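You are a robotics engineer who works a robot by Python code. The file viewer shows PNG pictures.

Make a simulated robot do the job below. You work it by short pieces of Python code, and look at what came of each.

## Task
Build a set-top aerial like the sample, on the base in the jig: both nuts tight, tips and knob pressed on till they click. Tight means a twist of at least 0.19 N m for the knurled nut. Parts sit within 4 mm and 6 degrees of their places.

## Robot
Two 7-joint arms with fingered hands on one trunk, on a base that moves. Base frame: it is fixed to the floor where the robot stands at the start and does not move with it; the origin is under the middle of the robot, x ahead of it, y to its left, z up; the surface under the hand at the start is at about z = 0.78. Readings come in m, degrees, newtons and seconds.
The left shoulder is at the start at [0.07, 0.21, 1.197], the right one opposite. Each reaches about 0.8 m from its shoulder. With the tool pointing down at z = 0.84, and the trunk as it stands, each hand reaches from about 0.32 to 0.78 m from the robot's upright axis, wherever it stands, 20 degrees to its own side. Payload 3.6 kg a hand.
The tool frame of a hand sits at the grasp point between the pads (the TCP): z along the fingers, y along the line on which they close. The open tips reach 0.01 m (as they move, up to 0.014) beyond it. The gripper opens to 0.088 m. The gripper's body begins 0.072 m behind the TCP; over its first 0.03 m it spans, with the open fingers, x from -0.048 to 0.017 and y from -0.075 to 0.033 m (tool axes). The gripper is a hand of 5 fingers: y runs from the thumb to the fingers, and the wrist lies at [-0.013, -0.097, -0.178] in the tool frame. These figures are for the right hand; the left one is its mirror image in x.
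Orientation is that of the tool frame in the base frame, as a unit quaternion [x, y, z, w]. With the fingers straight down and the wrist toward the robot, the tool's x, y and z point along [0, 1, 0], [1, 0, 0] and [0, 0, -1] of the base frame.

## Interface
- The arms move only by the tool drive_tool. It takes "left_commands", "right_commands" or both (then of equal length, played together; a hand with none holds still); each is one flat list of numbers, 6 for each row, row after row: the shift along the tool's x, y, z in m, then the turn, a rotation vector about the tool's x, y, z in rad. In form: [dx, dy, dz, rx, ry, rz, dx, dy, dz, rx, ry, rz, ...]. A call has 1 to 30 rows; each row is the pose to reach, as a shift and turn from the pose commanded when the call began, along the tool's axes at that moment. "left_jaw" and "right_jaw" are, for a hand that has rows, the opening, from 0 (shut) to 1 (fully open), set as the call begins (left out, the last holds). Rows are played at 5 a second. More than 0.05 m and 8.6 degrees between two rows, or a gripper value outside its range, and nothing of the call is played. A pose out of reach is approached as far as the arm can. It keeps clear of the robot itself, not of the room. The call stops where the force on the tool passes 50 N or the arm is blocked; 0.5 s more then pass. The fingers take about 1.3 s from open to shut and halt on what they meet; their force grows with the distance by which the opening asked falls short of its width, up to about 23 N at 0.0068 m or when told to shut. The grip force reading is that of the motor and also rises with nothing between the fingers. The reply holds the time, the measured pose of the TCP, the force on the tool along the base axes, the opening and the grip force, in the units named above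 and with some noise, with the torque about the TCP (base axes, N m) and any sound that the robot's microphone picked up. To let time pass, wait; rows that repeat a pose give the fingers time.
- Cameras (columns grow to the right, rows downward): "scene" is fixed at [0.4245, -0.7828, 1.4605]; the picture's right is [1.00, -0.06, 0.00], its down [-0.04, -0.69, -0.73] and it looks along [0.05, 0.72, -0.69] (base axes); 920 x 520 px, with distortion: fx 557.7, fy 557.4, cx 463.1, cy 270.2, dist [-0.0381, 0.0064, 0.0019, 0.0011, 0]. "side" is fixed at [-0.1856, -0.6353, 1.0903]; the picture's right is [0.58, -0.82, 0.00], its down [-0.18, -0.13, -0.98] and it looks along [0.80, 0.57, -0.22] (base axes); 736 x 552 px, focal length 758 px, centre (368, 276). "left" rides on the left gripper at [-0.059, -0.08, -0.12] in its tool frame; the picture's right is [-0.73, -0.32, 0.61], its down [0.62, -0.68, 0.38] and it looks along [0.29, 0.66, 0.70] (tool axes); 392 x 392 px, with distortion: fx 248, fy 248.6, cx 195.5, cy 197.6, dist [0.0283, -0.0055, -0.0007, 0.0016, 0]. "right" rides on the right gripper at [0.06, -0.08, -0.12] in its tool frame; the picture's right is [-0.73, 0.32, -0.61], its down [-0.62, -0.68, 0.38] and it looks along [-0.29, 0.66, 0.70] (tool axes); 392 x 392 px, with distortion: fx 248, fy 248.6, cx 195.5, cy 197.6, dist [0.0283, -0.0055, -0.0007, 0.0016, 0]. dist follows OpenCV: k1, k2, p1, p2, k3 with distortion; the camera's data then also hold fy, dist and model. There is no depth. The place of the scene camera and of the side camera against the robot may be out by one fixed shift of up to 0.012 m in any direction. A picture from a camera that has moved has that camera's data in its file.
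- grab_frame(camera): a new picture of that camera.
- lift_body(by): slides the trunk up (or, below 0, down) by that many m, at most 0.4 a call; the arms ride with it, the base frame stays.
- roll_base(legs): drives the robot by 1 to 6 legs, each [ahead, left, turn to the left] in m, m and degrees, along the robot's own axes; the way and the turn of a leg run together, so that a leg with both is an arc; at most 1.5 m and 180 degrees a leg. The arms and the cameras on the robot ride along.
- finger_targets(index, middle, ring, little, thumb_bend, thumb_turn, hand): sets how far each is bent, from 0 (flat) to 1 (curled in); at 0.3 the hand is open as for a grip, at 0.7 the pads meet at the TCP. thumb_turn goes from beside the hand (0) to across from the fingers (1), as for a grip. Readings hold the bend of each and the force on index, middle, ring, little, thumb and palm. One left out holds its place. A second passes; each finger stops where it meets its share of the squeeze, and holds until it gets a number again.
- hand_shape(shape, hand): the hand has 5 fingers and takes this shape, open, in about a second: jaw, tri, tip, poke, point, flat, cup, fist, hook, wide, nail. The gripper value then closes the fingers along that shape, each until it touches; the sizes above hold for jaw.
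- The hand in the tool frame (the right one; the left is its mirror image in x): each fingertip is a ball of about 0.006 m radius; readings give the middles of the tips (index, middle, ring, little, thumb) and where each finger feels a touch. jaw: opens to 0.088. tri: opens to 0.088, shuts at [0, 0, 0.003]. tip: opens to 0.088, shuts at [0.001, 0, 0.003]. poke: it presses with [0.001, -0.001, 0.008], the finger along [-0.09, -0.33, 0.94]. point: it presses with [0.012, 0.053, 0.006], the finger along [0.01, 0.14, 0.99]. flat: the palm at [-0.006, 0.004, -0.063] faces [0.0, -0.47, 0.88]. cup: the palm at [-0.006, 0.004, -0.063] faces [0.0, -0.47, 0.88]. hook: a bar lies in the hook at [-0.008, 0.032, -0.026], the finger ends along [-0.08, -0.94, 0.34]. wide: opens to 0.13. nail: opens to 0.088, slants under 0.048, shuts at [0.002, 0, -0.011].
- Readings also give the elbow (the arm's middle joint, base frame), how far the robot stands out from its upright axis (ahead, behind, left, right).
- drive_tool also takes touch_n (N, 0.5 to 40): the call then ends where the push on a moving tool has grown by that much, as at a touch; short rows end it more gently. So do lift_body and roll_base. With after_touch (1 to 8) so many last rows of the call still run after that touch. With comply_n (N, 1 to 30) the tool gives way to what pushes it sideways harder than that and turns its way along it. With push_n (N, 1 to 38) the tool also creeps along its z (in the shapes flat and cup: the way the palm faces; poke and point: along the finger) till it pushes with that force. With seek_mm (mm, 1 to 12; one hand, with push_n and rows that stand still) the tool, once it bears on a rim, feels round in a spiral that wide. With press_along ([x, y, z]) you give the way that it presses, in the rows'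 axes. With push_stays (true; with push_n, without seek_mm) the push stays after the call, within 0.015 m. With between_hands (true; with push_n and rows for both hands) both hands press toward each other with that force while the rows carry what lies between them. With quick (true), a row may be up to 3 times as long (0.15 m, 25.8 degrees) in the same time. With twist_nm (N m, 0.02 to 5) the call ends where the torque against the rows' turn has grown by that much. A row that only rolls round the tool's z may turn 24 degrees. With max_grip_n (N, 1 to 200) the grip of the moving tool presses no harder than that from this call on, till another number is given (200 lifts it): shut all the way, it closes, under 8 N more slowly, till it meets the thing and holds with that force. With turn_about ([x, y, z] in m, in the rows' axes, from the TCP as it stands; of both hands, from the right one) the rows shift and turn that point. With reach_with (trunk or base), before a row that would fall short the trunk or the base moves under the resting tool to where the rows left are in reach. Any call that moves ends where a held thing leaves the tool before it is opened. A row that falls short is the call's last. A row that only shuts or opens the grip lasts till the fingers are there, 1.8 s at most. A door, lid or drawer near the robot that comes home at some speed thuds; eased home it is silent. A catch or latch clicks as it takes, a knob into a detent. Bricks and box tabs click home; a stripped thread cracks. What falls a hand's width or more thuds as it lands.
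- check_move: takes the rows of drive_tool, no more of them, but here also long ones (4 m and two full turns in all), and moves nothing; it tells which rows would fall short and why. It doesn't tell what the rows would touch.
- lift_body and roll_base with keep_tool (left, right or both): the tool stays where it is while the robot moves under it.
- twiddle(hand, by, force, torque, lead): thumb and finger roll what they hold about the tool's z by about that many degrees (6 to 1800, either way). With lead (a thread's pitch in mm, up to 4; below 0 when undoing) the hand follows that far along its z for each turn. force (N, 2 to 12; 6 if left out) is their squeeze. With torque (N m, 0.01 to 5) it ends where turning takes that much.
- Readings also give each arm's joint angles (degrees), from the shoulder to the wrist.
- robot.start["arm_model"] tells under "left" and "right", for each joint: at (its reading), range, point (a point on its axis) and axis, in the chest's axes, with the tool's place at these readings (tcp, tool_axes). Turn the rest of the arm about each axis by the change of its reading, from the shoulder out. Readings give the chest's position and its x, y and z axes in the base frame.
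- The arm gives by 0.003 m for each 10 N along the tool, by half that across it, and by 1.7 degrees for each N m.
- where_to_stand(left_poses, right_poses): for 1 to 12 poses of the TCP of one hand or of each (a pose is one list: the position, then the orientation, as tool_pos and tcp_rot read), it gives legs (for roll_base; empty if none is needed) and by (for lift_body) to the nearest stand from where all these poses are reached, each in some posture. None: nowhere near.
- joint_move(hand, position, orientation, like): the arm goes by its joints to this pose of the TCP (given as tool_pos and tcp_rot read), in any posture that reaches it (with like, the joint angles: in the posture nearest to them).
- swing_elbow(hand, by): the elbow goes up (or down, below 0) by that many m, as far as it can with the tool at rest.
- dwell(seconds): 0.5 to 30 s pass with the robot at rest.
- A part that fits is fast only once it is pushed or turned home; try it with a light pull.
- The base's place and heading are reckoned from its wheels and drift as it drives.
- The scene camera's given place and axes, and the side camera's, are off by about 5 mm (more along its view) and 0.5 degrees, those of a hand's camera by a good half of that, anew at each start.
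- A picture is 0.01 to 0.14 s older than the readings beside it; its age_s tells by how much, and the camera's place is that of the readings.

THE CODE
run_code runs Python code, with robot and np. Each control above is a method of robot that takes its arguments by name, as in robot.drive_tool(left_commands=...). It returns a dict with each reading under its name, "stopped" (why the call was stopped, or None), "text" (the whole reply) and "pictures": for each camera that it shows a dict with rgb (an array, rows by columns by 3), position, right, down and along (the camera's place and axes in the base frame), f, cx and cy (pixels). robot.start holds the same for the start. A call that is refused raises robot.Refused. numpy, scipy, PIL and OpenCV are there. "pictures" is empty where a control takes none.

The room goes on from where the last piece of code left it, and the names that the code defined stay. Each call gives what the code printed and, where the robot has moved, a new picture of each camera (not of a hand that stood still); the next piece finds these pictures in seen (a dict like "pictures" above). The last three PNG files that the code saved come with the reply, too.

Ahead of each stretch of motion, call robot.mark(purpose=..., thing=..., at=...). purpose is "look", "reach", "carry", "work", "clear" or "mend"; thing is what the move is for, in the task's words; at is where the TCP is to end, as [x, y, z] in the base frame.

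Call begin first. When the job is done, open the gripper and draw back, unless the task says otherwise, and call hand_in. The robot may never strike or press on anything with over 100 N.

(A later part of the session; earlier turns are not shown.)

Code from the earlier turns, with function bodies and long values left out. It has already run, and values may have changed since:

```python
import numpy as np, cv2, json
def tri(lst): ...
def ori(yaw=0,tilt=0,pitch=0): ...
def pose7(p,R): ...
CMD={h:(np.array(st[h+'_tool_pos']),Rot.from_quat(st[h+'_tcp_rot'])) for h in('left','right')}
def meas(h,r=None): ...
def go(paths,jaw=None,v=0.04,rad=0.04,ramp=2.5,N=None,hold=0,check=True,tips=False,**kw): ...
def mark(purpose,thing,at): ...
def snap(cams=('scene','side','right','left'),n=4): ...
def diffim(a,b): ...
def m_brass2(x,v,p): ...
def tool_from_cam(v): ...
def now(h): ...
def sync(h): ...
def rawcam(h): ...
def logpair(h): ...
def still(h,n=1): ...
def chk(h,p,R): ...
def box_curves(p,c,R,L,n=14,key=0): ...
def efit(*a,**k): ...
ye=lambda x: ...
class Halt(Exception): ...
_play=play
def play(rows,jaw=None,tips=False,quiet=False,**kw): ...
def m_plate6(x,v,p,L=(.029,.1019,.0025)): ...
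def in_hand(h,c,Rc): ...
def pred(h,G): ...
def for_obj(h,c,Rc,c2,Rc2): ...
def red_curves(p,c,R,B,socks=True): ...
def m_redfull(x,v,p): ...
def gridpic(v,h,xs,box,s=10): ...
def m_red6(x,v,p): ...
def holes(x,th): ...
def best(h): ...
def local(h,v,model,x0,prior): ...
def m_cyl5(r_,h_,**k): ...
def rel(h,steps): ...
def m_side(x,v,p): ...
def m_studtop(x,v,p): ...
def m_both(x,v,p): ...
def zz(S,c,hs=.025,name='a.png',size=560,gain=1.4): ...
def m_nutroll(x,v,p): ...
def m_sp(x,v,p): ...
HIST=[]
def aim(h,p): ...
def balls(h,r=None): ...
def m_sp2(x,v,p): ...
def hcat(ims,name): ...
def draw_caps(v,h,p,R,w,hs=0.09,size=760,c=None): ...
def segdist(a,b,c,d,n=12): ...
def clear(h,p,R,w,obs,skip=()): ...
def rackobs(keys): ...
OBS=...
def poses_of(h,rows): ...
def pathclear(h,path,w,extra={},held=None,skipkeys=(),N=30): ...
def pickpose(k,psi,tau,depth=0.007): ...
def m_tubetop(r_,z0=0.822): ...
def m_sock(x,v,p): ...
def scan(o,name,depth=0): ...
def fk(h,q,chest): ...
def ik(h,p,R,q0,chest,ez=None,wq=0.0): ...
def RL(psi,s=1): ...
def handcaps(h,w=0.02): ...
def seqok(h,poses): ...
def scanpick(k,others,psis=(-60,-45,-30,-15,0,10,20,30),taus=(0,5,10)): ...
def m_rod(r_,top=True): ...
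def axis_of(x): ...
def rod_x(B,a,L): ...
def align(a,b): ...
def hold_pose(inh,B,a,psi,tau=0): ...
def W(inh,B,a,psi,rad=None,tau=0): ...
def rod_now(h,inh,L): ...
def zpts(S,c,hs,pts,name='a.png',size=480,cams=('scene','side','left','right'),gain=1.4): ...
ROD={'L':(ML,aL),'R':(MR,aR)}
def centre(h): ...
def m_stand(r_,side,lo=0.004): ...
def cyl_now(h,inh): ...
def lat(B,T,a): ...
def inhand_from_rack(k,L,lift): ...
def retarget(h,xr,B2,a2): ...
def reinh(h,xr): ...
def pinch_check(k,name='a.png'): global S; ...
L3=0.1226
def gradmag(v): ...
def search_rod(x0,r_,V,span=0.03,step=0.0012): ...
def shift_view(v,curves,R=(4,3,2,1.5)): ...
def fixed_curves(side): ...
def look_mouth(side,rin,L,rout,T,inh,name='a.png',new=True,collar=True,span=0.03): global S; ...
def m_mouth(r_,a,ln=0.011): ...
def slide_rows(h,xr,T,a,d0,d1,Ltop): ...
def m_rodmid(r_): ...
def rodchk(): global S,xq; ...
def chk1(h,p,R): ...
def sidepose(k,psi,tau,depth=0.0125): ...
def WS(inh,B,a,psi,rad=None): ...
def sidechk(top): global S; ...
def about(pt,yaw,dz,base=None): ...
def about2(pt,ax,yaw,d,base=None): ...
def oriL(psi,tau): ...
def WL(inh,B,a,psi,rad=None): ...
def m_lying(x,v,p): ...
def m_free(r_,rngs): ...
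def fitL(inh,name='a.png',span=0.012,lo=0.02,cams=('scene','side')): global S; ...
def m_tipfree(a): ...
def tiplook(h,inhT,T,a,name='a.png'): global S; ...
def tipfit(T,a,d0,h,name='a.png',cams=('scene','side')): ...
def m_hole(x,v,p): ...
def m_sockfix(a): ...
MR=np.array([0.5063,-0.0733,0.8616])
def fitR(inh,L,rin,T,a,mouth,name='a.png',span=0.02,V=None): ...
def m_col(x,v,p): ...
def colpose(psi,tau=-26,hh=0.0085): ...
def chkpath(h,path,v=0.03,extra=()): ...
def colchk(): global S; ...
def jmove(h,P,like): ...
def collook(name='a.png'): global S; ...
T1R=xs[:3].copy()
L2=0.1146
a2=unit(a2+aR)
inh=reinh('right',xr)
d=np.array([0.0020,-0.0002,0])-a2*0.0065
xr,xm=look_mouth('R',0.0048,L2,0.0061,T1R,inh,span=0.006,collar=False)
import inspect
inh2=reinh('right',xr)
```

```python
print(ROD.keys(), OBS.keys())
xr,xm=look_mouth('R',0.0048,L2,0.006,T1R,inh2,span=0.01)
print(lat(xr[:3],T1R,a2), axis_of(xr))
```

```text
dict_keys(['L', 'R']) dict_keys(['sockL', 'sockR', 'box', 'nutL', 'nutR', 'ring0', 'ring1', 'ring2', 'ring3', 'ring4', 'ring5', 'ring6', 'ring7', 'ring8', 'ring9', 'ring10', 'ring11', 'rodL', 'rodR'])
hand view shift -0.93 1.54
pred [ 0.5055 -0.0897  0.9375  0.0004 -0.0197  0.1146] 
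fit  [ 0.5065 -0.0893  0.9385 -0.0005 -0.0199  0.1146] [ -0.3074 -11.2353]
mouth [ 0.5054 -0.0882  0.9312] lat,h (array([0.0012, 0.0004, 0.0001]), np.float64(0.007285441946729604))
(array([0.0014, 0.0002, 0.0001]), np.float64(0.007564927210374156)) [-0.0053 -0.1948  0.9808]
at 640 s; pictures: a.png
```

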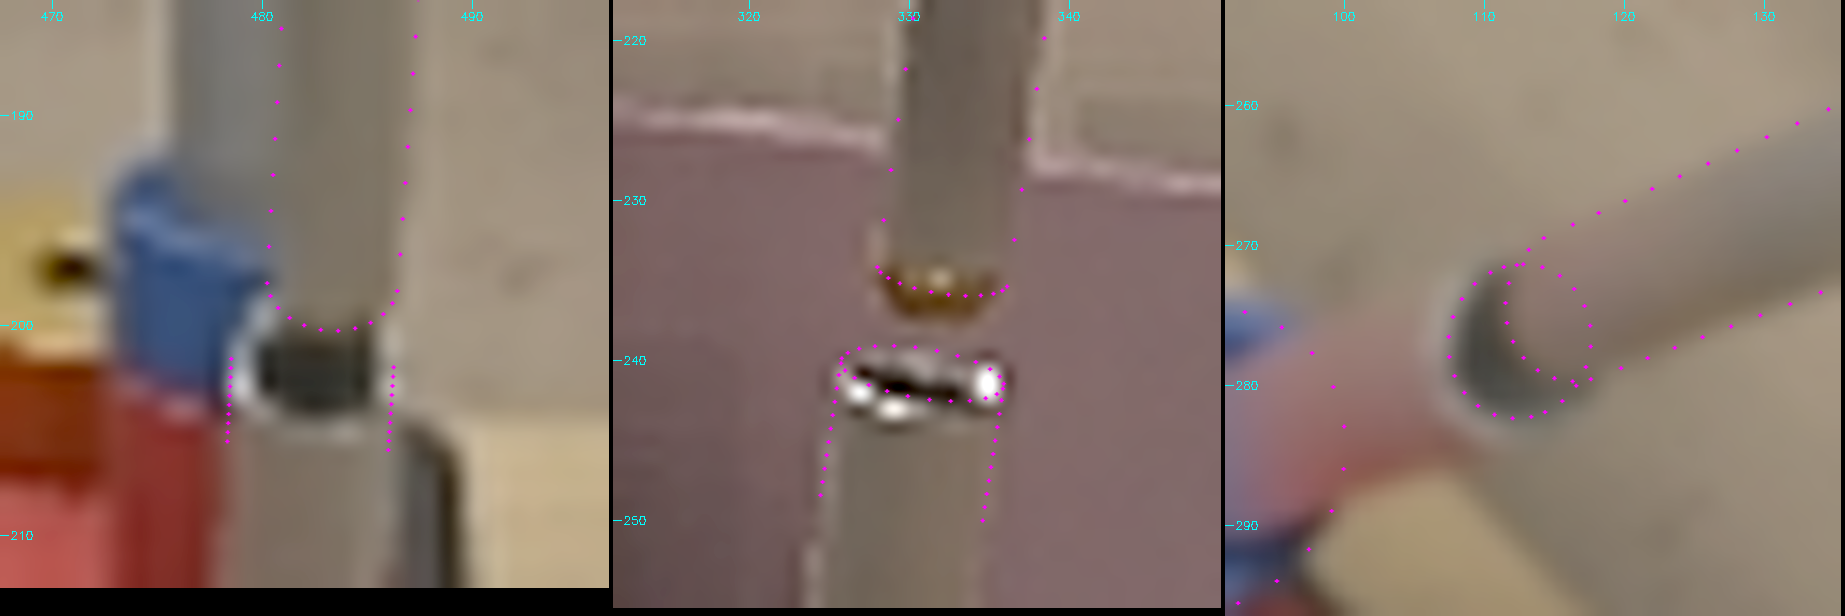

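```python
tr=np.array([-0.0007,-0.0001,0])
steps=[tr-a2*0.0005,tr-a2*0.0015,tr-a2*0.003,tr-a2*0.005,tr-a2*0.007,tr-a2*0.009,tr-a2*0.011,tr-a2*0.0135,tr-a2*0.016]
mark('carry','second tube of the right whip',CMD['right'][0]+steps[-1])
r=play(rel('right',steps),touch_n=2)
xr,xm=look_mouth('R',0.0048,L2,0.006,T1R,inh2,span=0.01)
```

```text
t 643.0 stopped: None
   right_touch [[0.0038, 0.0012, 0.0033], [-0.0042, 0.0041, 0.0034], None, None, [-0.0013, -0.0044, 0.003]]
   right joints allow a turn about the tool's z of [120.0, -30.0]
  right [ 0.5043 -0.1071  1.0305] err mm [-0.4  1.   0.6] deg [ 0.12  0.05 -0.05] F [0.7, -0.7, 0.0] T [0.01, 0.0, 0.01] open 0.0001 grip 3.4 [2.0, 5.0, 0.0, 0.1, 4.7, 0.1]
hand view shift -0.31 0.77
pred [ 0.5049 -0.0864  0.9222  0.0004 -0.0197  0.1146] 
fit  [ 0.5055 -0.0871  0.9257  0.0002 -0.0198  0.1146] [  0.0932 -11.2036]
mouth [ 0.5057 -0.0878  0.9307] lat,h (array([-0.0003, -0.0004, -0.0001]), np.float64(-0.0050091529071876525))
at 643 s; pictures: scene, right, side, a.png
```

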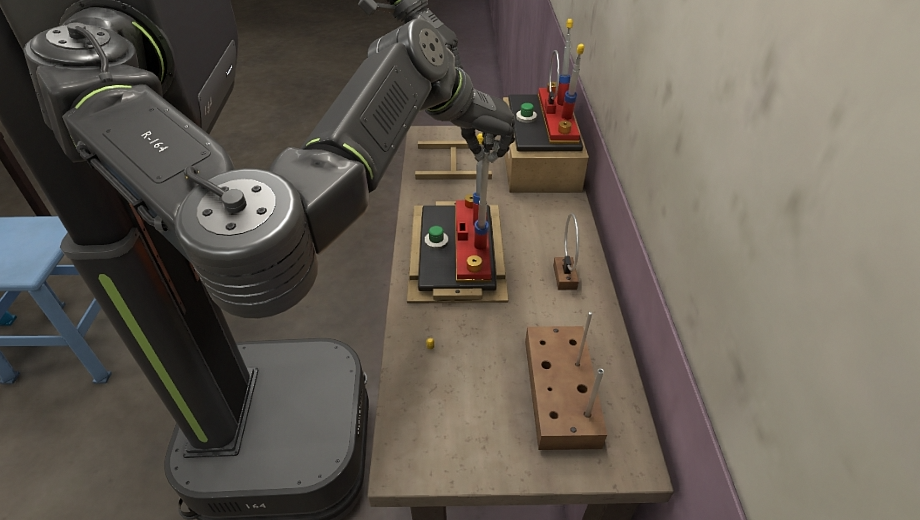

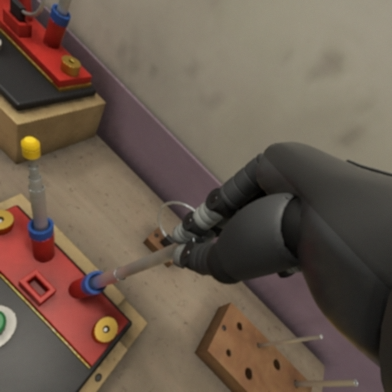

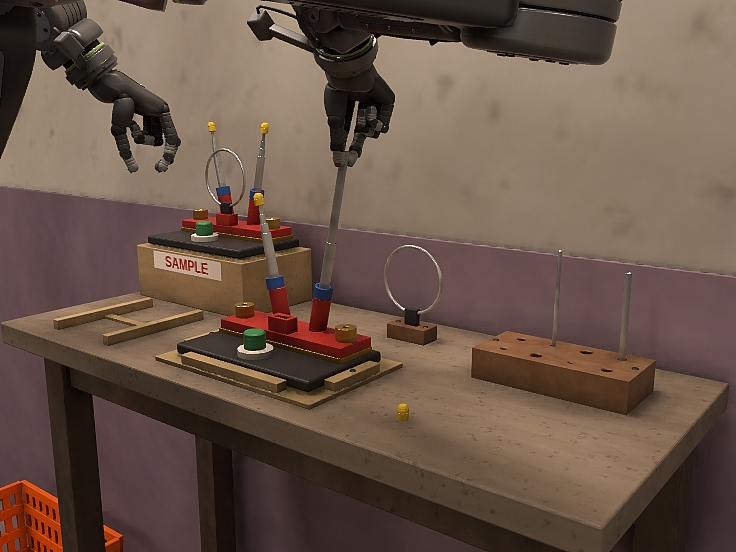

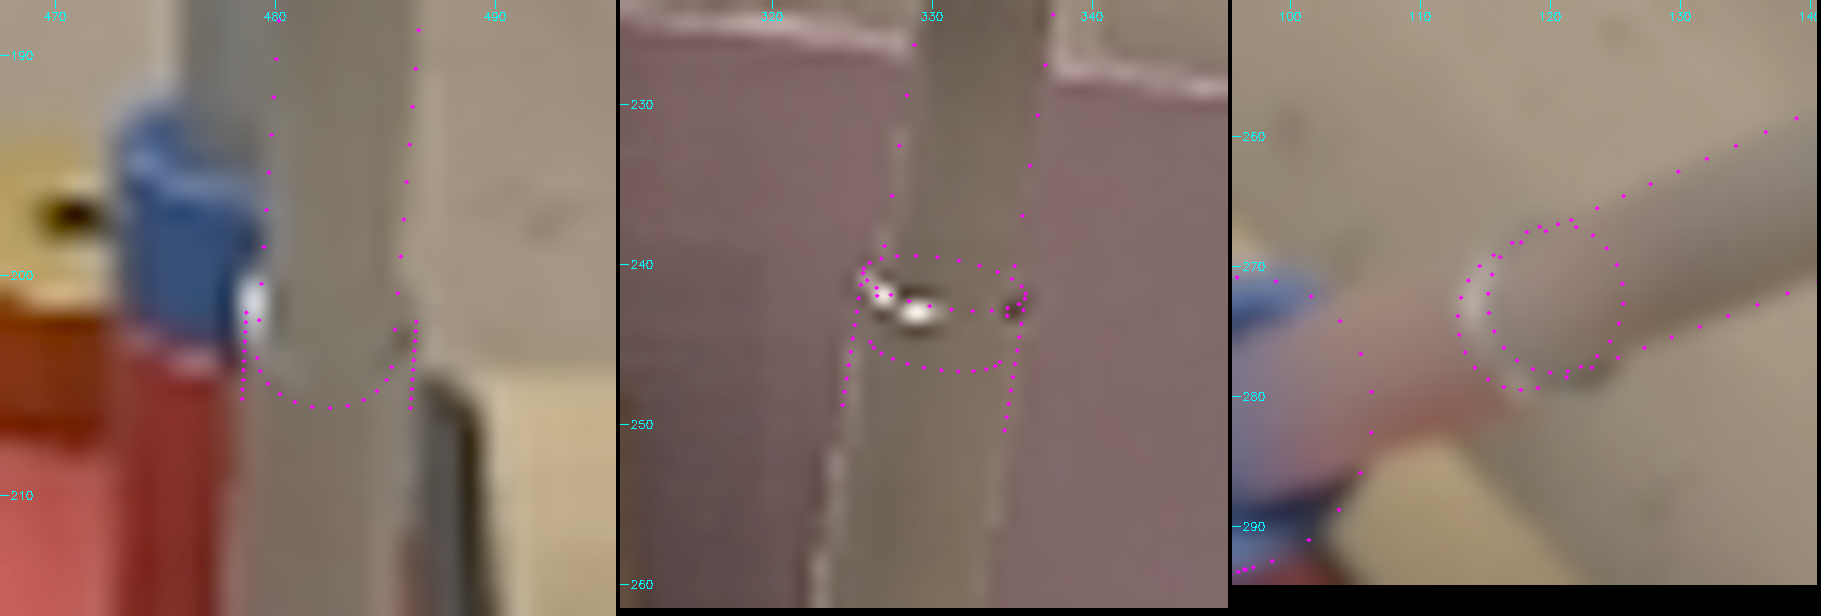

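```python
xr2=xr.copy(); ax=axis_of(xr); xr2[:3]=xr[:3]-ax*0.0036
print(lat(xr2[:3],T1R,a2))
rows=slide_rows('right',xr2,T1R,a2,0.0086,0.099,L2)
p0,R0_=CMD['right']; pe=p0+R0_.apply(rows['right'][-1,:3]); print(len(rows['right']),pe)
mark('carry','second tube of the right whip',pe)
r=play(rows,touch_n=3,tips=True)
S=snap(['scene','side','right']); HIST.append(S)
zpts(S,T1R+a2*0.01,0.03,lambda v,p:m_mouth(0.006,a2)(T1R,v,p),cams=('scene','side','right'),size=620,name='a.png')
```

```text
(array([ 0.0001, -0.0003, -0.0001]), np.float64(-0.008917361951593665))
23 [ 0.5042 -0.09    0.9395]
t 647.9 stopped: None
   right_touch [[0.0034, 0.0013, 0.0023], [-0.0043, 0.0051, 0.0037], None, None, [0.0, -0.0049, 0.0037]]
   right joints allow a turn about the tool's z of [150.0, -40.0]
  right [ 0.505  -0.0894  0.9405] err mm [0.8 0.6 1. ] deg [ 0.03  0.21 -0.01] F [0.5, 0.4, -0.4] T [0.01, 0.03, 0.0] open 0.0001 grip 3.3 [2.1, 5.1, 0.0, 0.1, 4.7, 0.0]
    tips [[0.0084, 0.0017, 0.0045], [-0.007, 0.0068, 0.0035], [-0.0215, -0.0047, -0.0507], [-0.0293, -0.0055, -0.0555], [0.0016, -0.0085, 0.0037]] joints [67.1, 48.5, -81.0, 120.2, -141.3, 62.1, -111.2]
at 648 s; pictures: scene, right, side, a.png
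```

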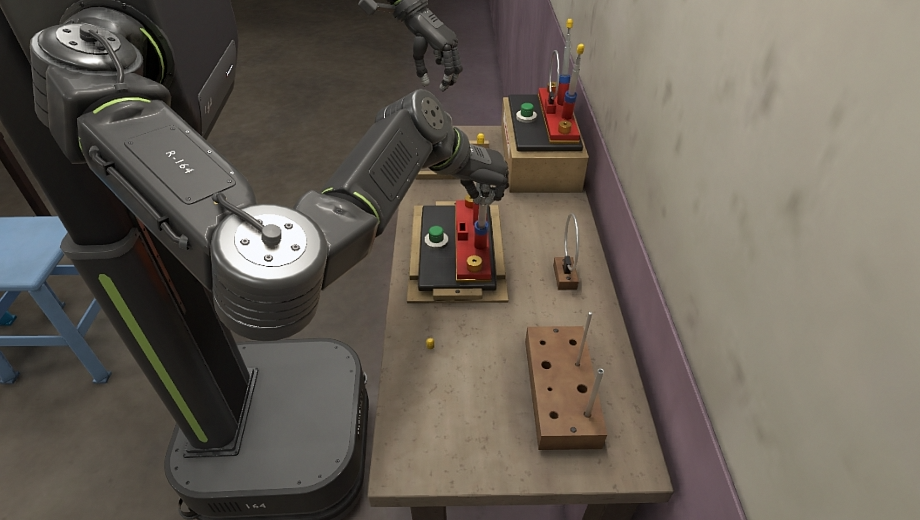

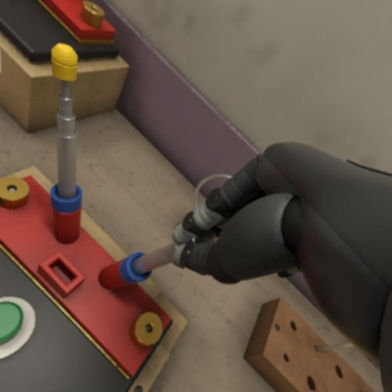

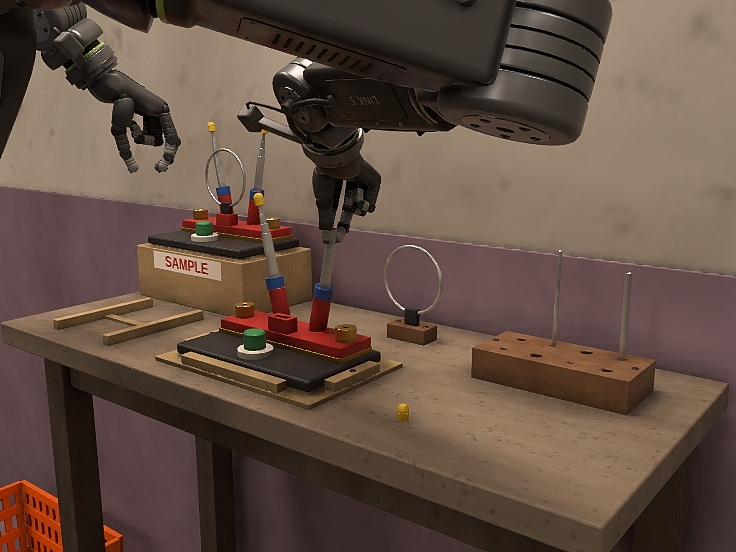

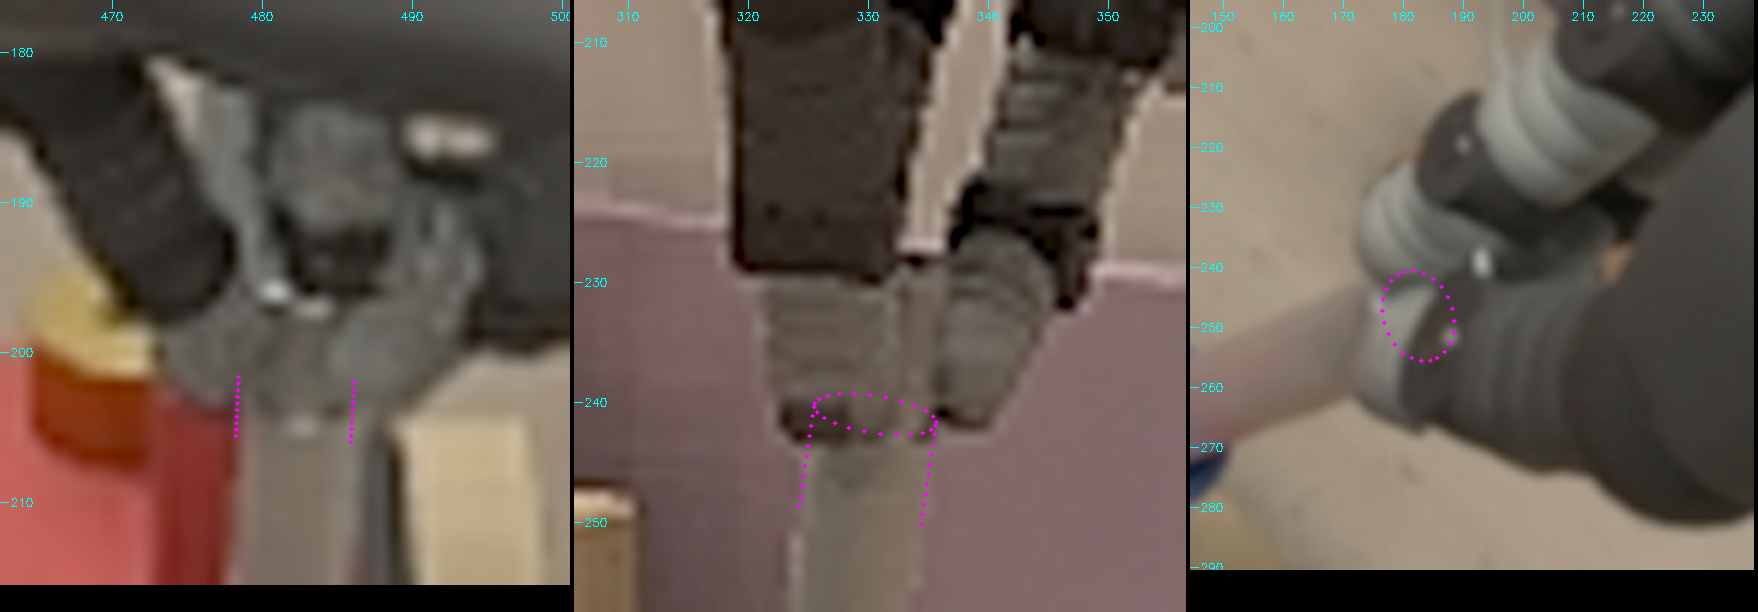

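```python
OBS['rodR']=(tuple(MR),tuple(T1R+a2*0.012),0.0062)
p,R=CMD['right']
for psi in (0,5,10):
    Pp,Rp=pickpose('3b',psi,0,0.009); Pp=Pp-Rp.apply([0,0.0015,0])
    path=[(p+a2*0.035,R,0.02),(np.array([0.56,-0.25,0.985]),ori(psi+3,-3),0.08),(Pp+[0,0,0.04],Rp,0.025),(Pp+[0,0,0.016],Rp)]
    print(psi,Pp,chkpath('right',path,0.035,extra=[(Pp,Rp),(Pp+[0,0,0.05],Rp),(Pp+[0,0,0.1],Rp)]))
    pathclear('right',path,0.02,skipkeys=('rodR',))
```

```text
0 [ 0.6171 -0.399   0.9057] every row is in reach
clear mm [(np.float64(7.6), 0, '3b', 29), (np.float64(27.2), 0, '4a', 22), (np.float64(70.2), 3, 'sockR', 0), (np.float64(127.0), 0, 'ring3', 8)]
5 [ 0.6171 -0.3991  0.9057] every row is in reach
clear mm [(np.float64(7.6), 0, '3b', 29), (np.float64(26.7), 0, '4a', 22), (np.float64(70.2), 3, 'sockR', 0), (np.float64(127.1), 0, 'ring3', 8)]
10 [ 0.6171 -0.3992  0.9057] right hand would fall short: row 13, 14, 15, 16, 17 (row 13: joint 7 at its end (1 is at the shoulder); short by 0.007 m and 0.0 degrees; another posture of the arm reach
clear mm [(np.float64(7.6), 0, '3b', 29), (np.float64(26.4), 0, '4a', 22), (np.float64(70.2), 3, 'sockR', 0), (np.float64(127.1), 6, 'ring3', 7)]
at 648 s; pictures: scene, side
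```

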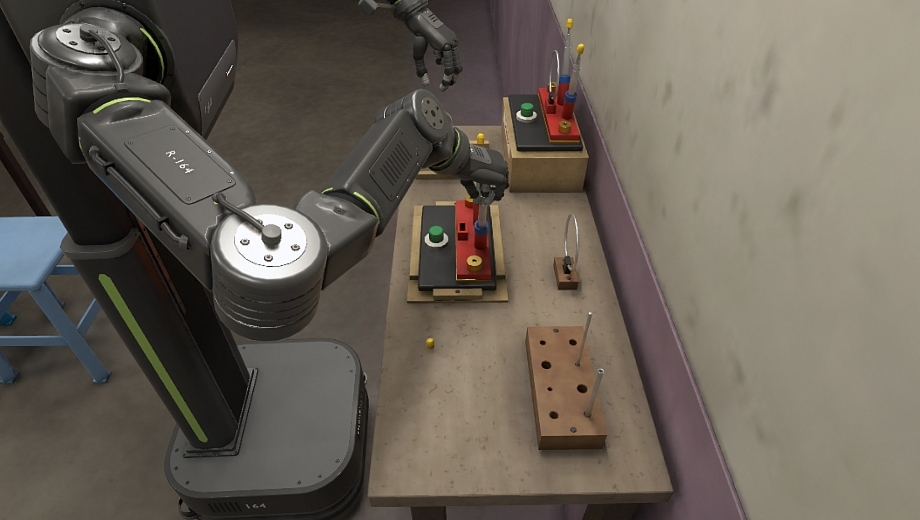

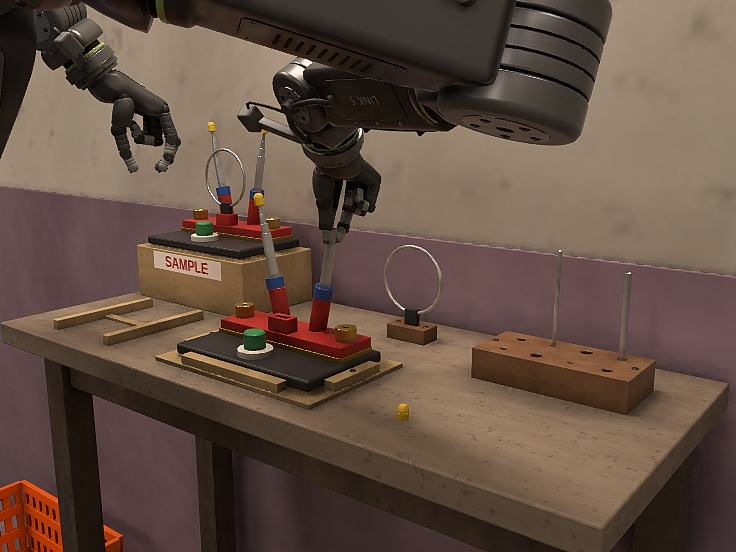

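```python
psi=5; Pp,Rp=pickpose('3b',psi,0,0.009); Pp=Pp-Rp.apply([0,0.0015,0])
p,R=CMD['right']
mark('clear','second tube of the right whip',p+a2*0.035)
play(still('right',2),jaw={'right':0.022})
path=[(p+a2*0.035,R,0.02),(np.array([0.56,-0.25,0.985]),ori(psi+3,-3),0.08),(Pp+[0,0,0.04],Rp,0.025),(Pp+[0,0,0.016],Rp)]
mark('reach','third tube of the right whip',Pp)
go({'right':path},v=0.035,tips=True)
xt=pinch_check('3b'); print(xt, centre('right'))
ms2=m_mouth(0.0048,a2); T2R=efit(ms2,T1R+a2*0.012,[S['scene'],S['side']],Rs=(2,1.5,1.2),prior=[.002,.002,.002]); print('T2R',T2R,lat(T2R,T1R,a2))
zpts(S,T2R,0.022,lambda v,p:ms2(T2R,v,p),cams=('scene','side'),size=620,name='b.png')
```

```text
t 649.7 stopped: None
   left_mean force [0.07, 0.02, 0.13]
   right_mean force [-0.28, 0.0, -0.27]
   right joints allow a turn about the tool's z of [150.0, -40.0]
  right [ 0.505  -0.0894  0.9405] err mm [0.8 0.6 1. ] deg [ 0.03  0.21 -0.01] F [0.6, -0.1, 0.7] T [0.03, 0.02, 0.02] open 0.0222 grip 0.0 [0.0, 0.1, 0.0, 0.0, 0.1, 0.0]
t 653.0 stopped: None
   right joints allow a turn about the tool's z of [110.0, 0.0]
  right [ 0.6182 -0.3976  0.922 ] err mm [1.1 1.5 0.3] deg [ 0.08 -0.08  0.11] F [-0.6, -0.3, 0.6] T [-0.02, -0.02, -0.01] open 0.0222 grip 0.0 [0.0, 0.0, 0.0, 0.0, 0.0, 0.0]
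    tips [[0.0075, 0.0172, 0.0025], [-0.0057, 0.017, 0.0036], [-0.0205, -0.006, -0.0454], [-0.0301, -0.0068, -0.0519], [0.001, -0.0182, 0.0018]] joints [70.4, 61.2, -78.7, 76.6, -105.9, 45.5, -166.3]
all [ 0.6179 -0.3999  0.9102] top in tool mm [-2.3 -0.9 12.1]
hand cam [ 0.6192 -0.3984  0.9117] top in tool mm [-0.9  0.2 10.9]
[ 0.6179 -0.3999  0.9102  0.6191 -0.3985] [ 0.618  -0.3967  0.9199]
T2R [ 0.5045 -0.0918  0.9427] (array([-0.0007, -0.0014, -0.0003]), np.float64(0.012280378764422567))
at 653 s; pictures: scene, right, side, a.png, b.png
```

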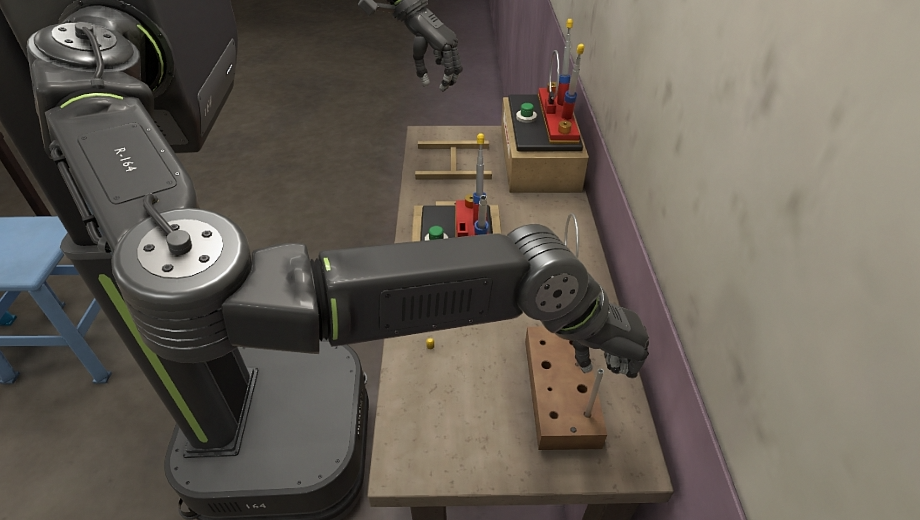

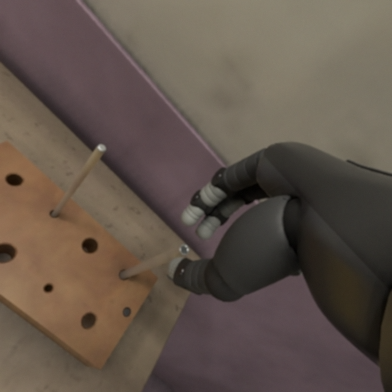

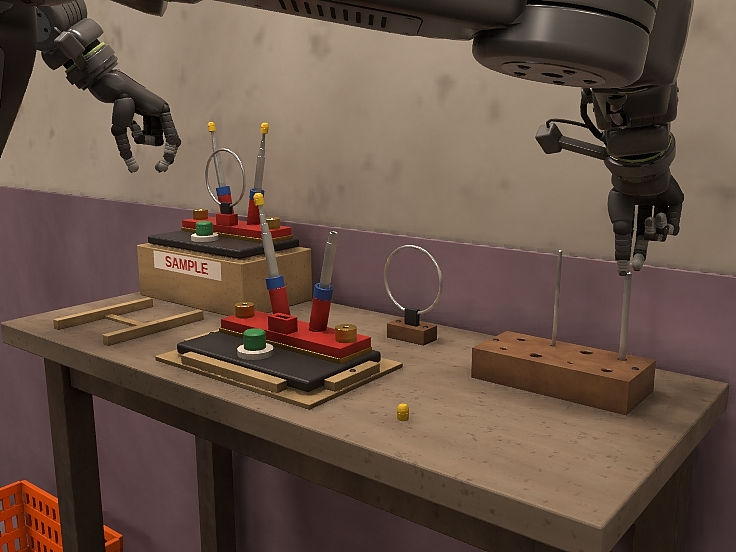

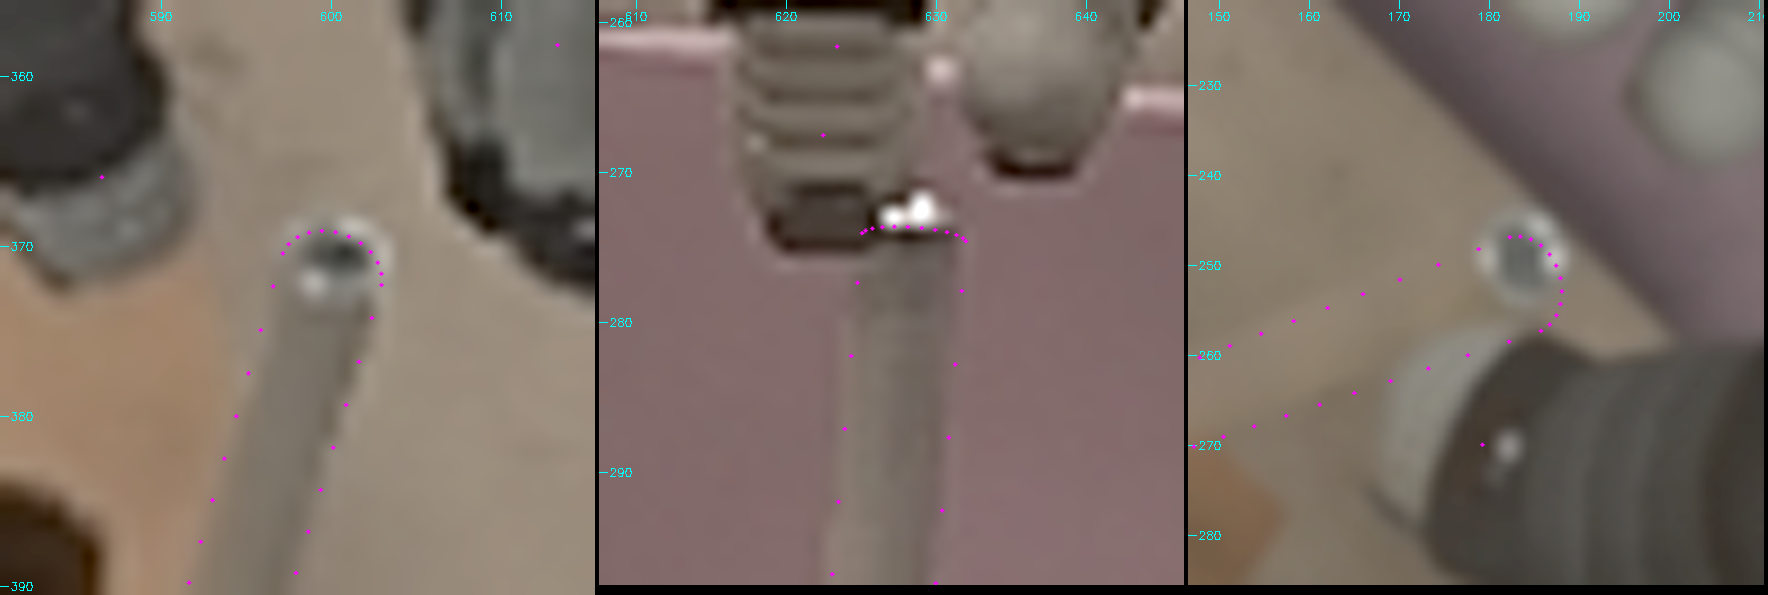

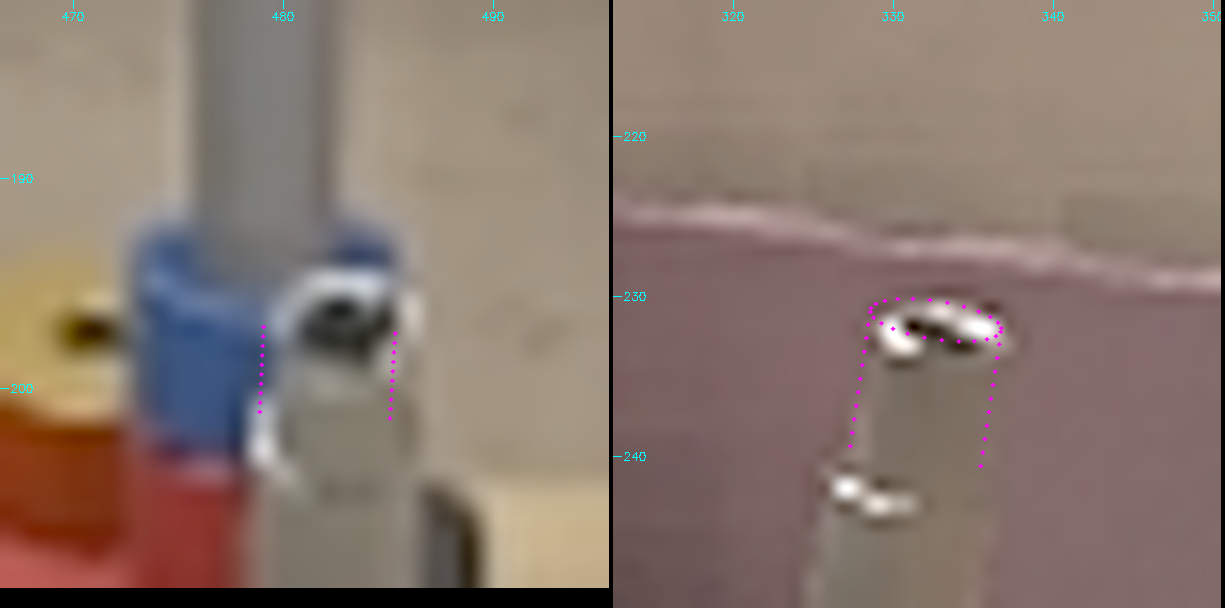

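```python
T2R=tri([(S['scene'],(482.9,196.5)),(S['side'],(332.8,231.6))]); print(T2R)
Pp2=Pp+[0,-0.001,-0.0003]
go({'right':[(Pp2,Rp)]},v=0.008)
xt=pinch_check('3b'); print(centre('right'))
```

```text
[ 0.5056 -0.091   0.9424]
t 654.2 stopped: None
   right joints allow a turn about the tool's z of [110.0, 0.0]
  right [ 0.6188 -0.3996  0.9042] err mm [ 1.7  0.5 -1.2] deg [ 0.08 -0.08 -0.06] F [0.0, -0.9, 0.4] T [0.03, -0.02, -0.01] open 0.0222 grip 0.1 [0.0, 0.0, 0.1, 0.0, 0.1, 0.0]
all [ 0.6185 -0.3993  0.9105] top in tool mm [ 0.6  0.4 -5.1]
hand cam [ 0.6175 -0.3987  0.9117] top in tool mm [ 1.7  0.  -5. ]
[ 0.6176 -0.3991  0.903 ]
at 654 s; pictures: scene, right, side, a.png
```

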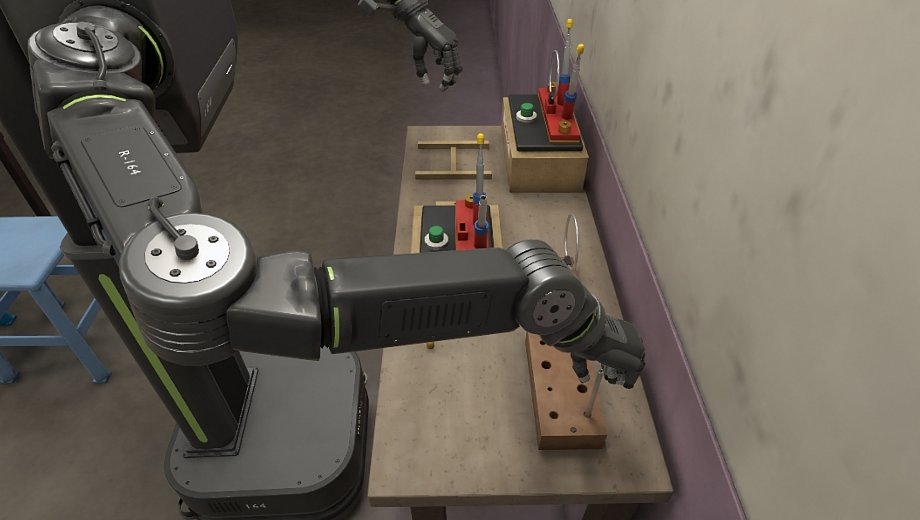

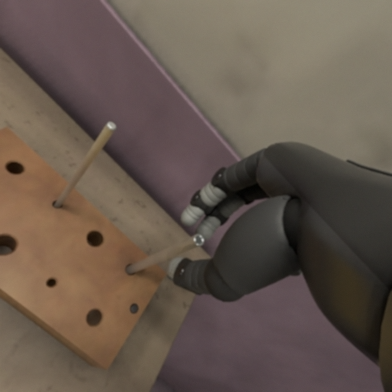

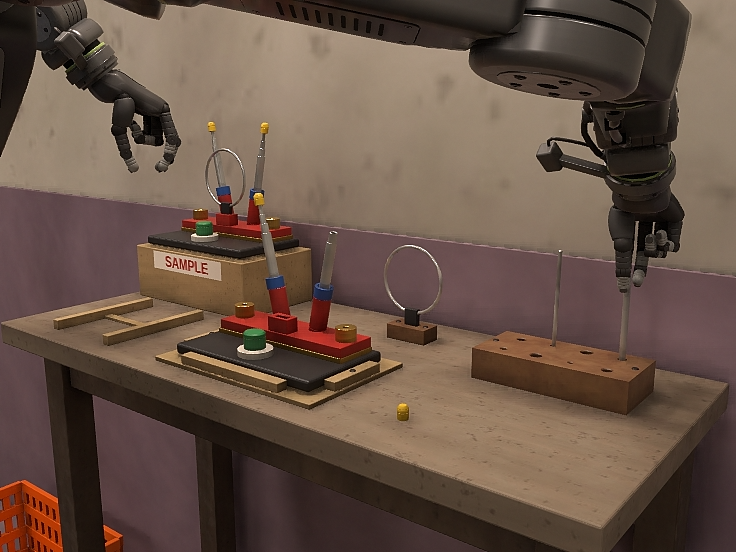

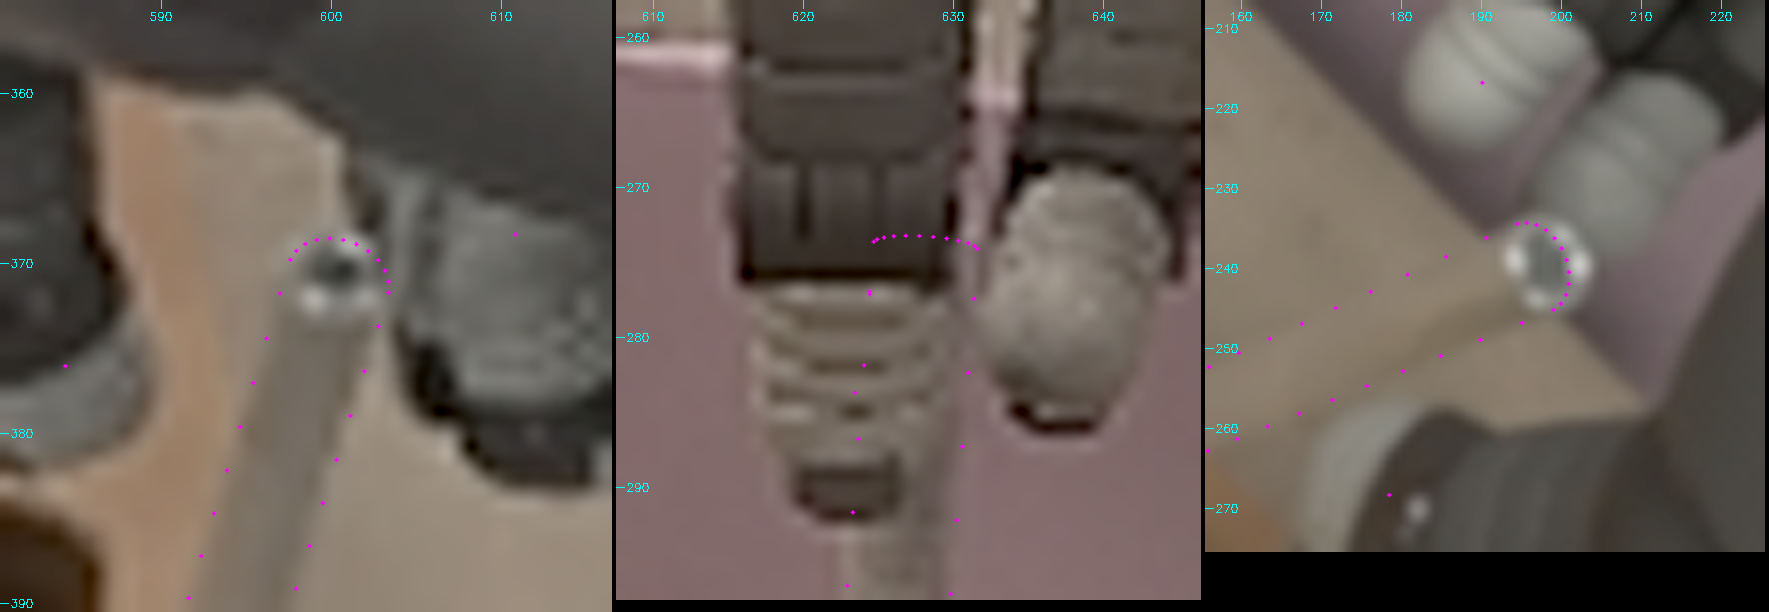

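```python
r=play(still('right',5),jaw={'right':0},max_grip_n=2.5,tips=True)
xt=pinch_check('3b'); print(centre('right'))
```

```text
t 656.2 stopped: None
   left_mean force [0.08, -0.12, 0.02]
   right_mean force [0.08, 0.13, 0.18]
   right_touch [[0.004, 0.0024, 0.0026], [-0.0024, 0.0022, 0.0012], None, None, [0.0, -0.0009, 0.0034]]
   right joints allow a turn about the tool's z of [110.0, 0.0]
  right [ 0.6187 -0.3998  0.9042] err mm [ 1.6  0.3 -1.2] deg [ 0.08 -0.08 -0.06] F [-0.7, -0.1, 0.2] T [-0.04, -0.01, -0.01] open 0.0 grip 2.1 [2.6, 1.7, 0.1, 0.1, 2.5, 0.1]
    tips [[0.0081, 0.0027, 0.0042], [-0.007, 0.0014, 0.0035], [-0.0205, -0.0053, -0.0498], [-0.0314, -0.0069, -0.0546], [-0.0013, -0.007, 0.0026]] joints [68.6, 60.6, -79.0, 75.1, -106.0, 43.2, -166.8]
all [ 0.6194 -0.3989  0.9095] top in tool mm [ 1.1  1.4 -4.1]
hand cam [ 0.6183 -0.3988  0.9117] top in tool mm [ 1.6  1.  -5. ]
[ 0.6157 -0.4007  0.9022]
at 656 s; pictures: scene, right, side, a.png
```

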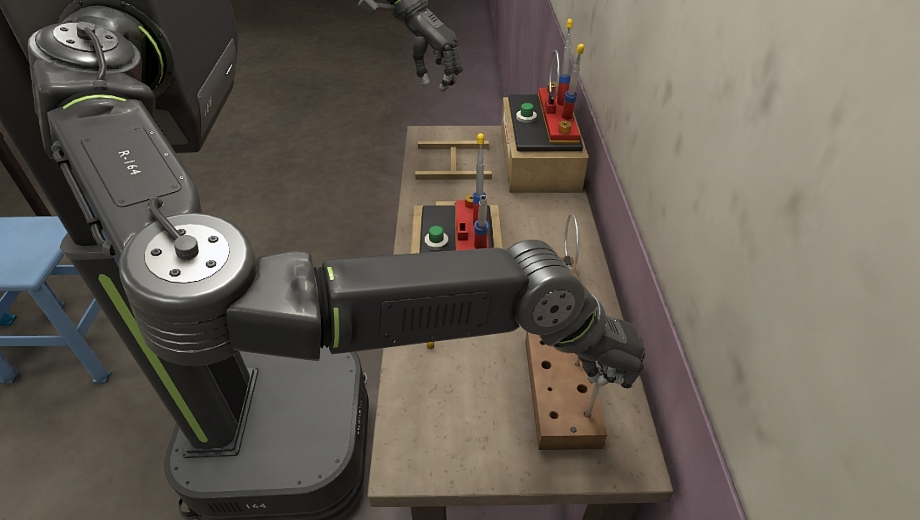

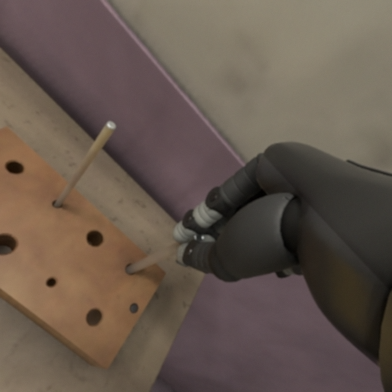

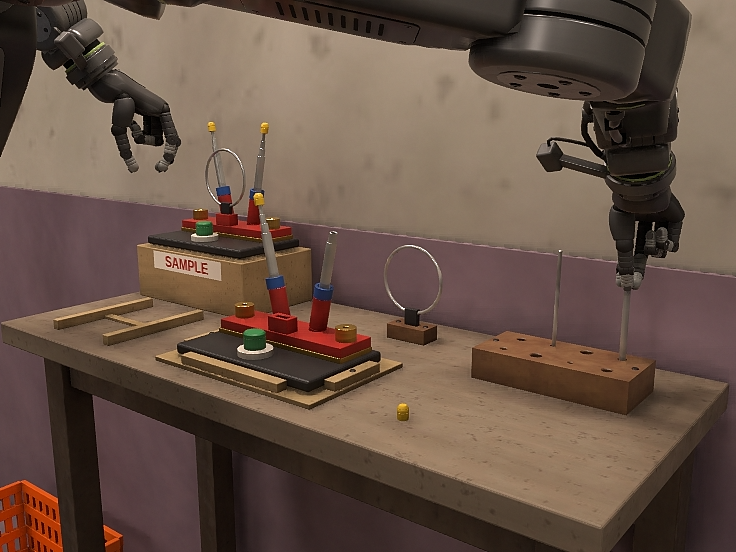

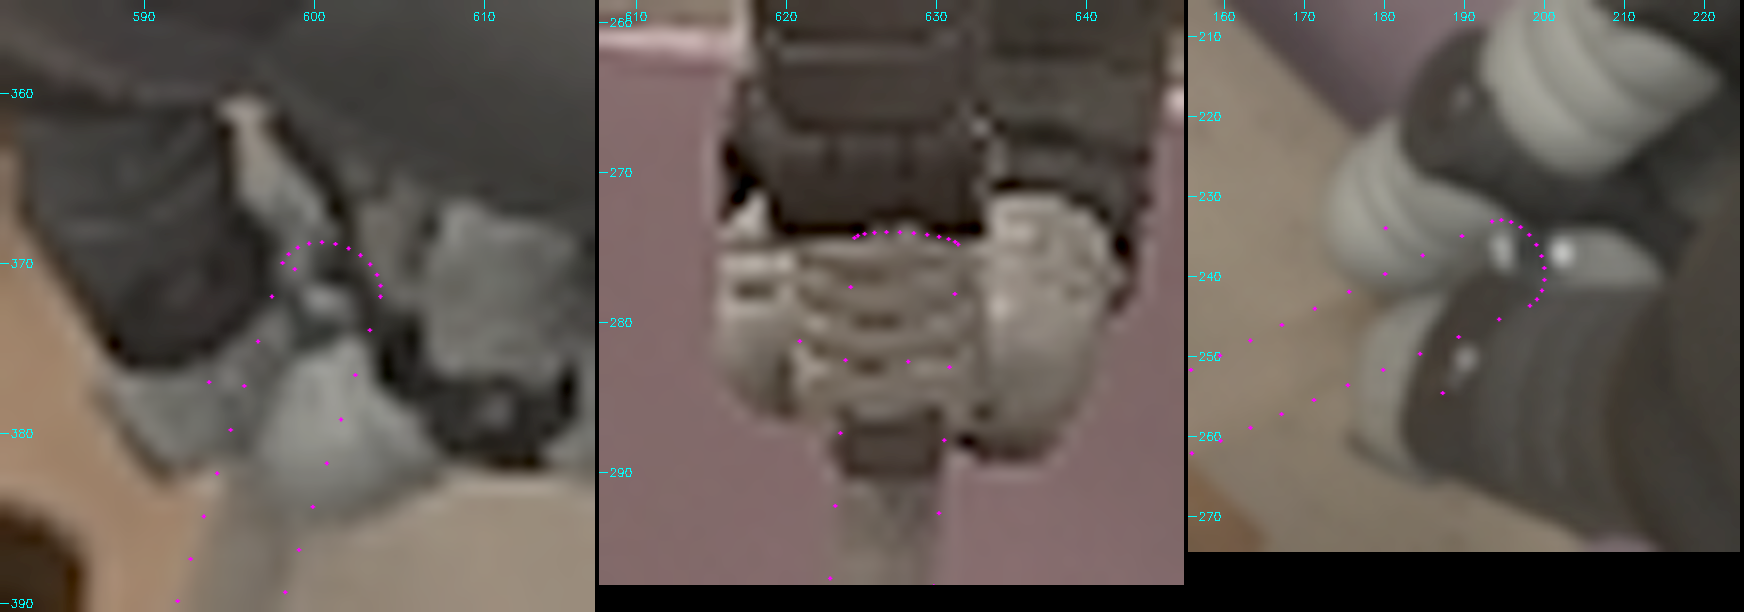

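```python
p,R=CMD['right']; pm0=meas('right')[0]
mark('carry','third tube of the right whip',p+[0,0,0.05])
r=play(rel('right',[(0,0,0.003),(0,0,0.008),(0,0,0.014),(0,0,0.02)]),tips=True)
S=snap(['scene','side','right']); HIST.append(S)
lift=meas('right')[0][2]-pm0[2]
inh3,B3,a3,xt=inhand_from_rack('3b',L3,lift)
zpts(S,xt[:3]-[0,0,0.005],0.022,lambda v,p:m_tubetop(0.0035)(xt,v,p),cams=('scene','side','right'),size=620,name='a.png')
```

```text
t 657.5 stopped: None
   right_touch [[0.0038, 0.002, 0.0026], [-0.0033, 0.0028, 0.0021], None, None, [0.0002, -0.0006, 0.0028]]
   right joints allow a turn about the tool's z of [110.0, 0.0]
  right [ 0.6191 -0.3996  0.9255] err mm [2.  0.5 0.1] deg [ 0.08 -0.08 -0.06] F [-0.7, -0.3, -0.7] T [0.0, 0.03, 0.01] open 0.0 grip 2.4 [2.8, 1.9, 0.0, 0.0, 2.2, 0.1]
    tips [[0.0081, 0.0027, 0.0042], [-0.007, 0.0014, 0.0035], [-0.0205, -0.0053, -0.0498], [-0.0314, -0.0069, -0.0546], [-0.0013, -0.007, 0.0026]] joints [70.5, 61.5, -78.3, 76.6, -105.7, 45.9, -166.6]
top [ 0.6196 -0.3985  0.9305  0.6188 -0.3998] inh (array([-0.0003, -0.0002,  0.1175]), array([ 0.0132,  0.0108, -0.9999])) top in hand [ 0.0013  0.0012 -0.0051]
at 658 s; pictures: scene, right, side, a.png
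```

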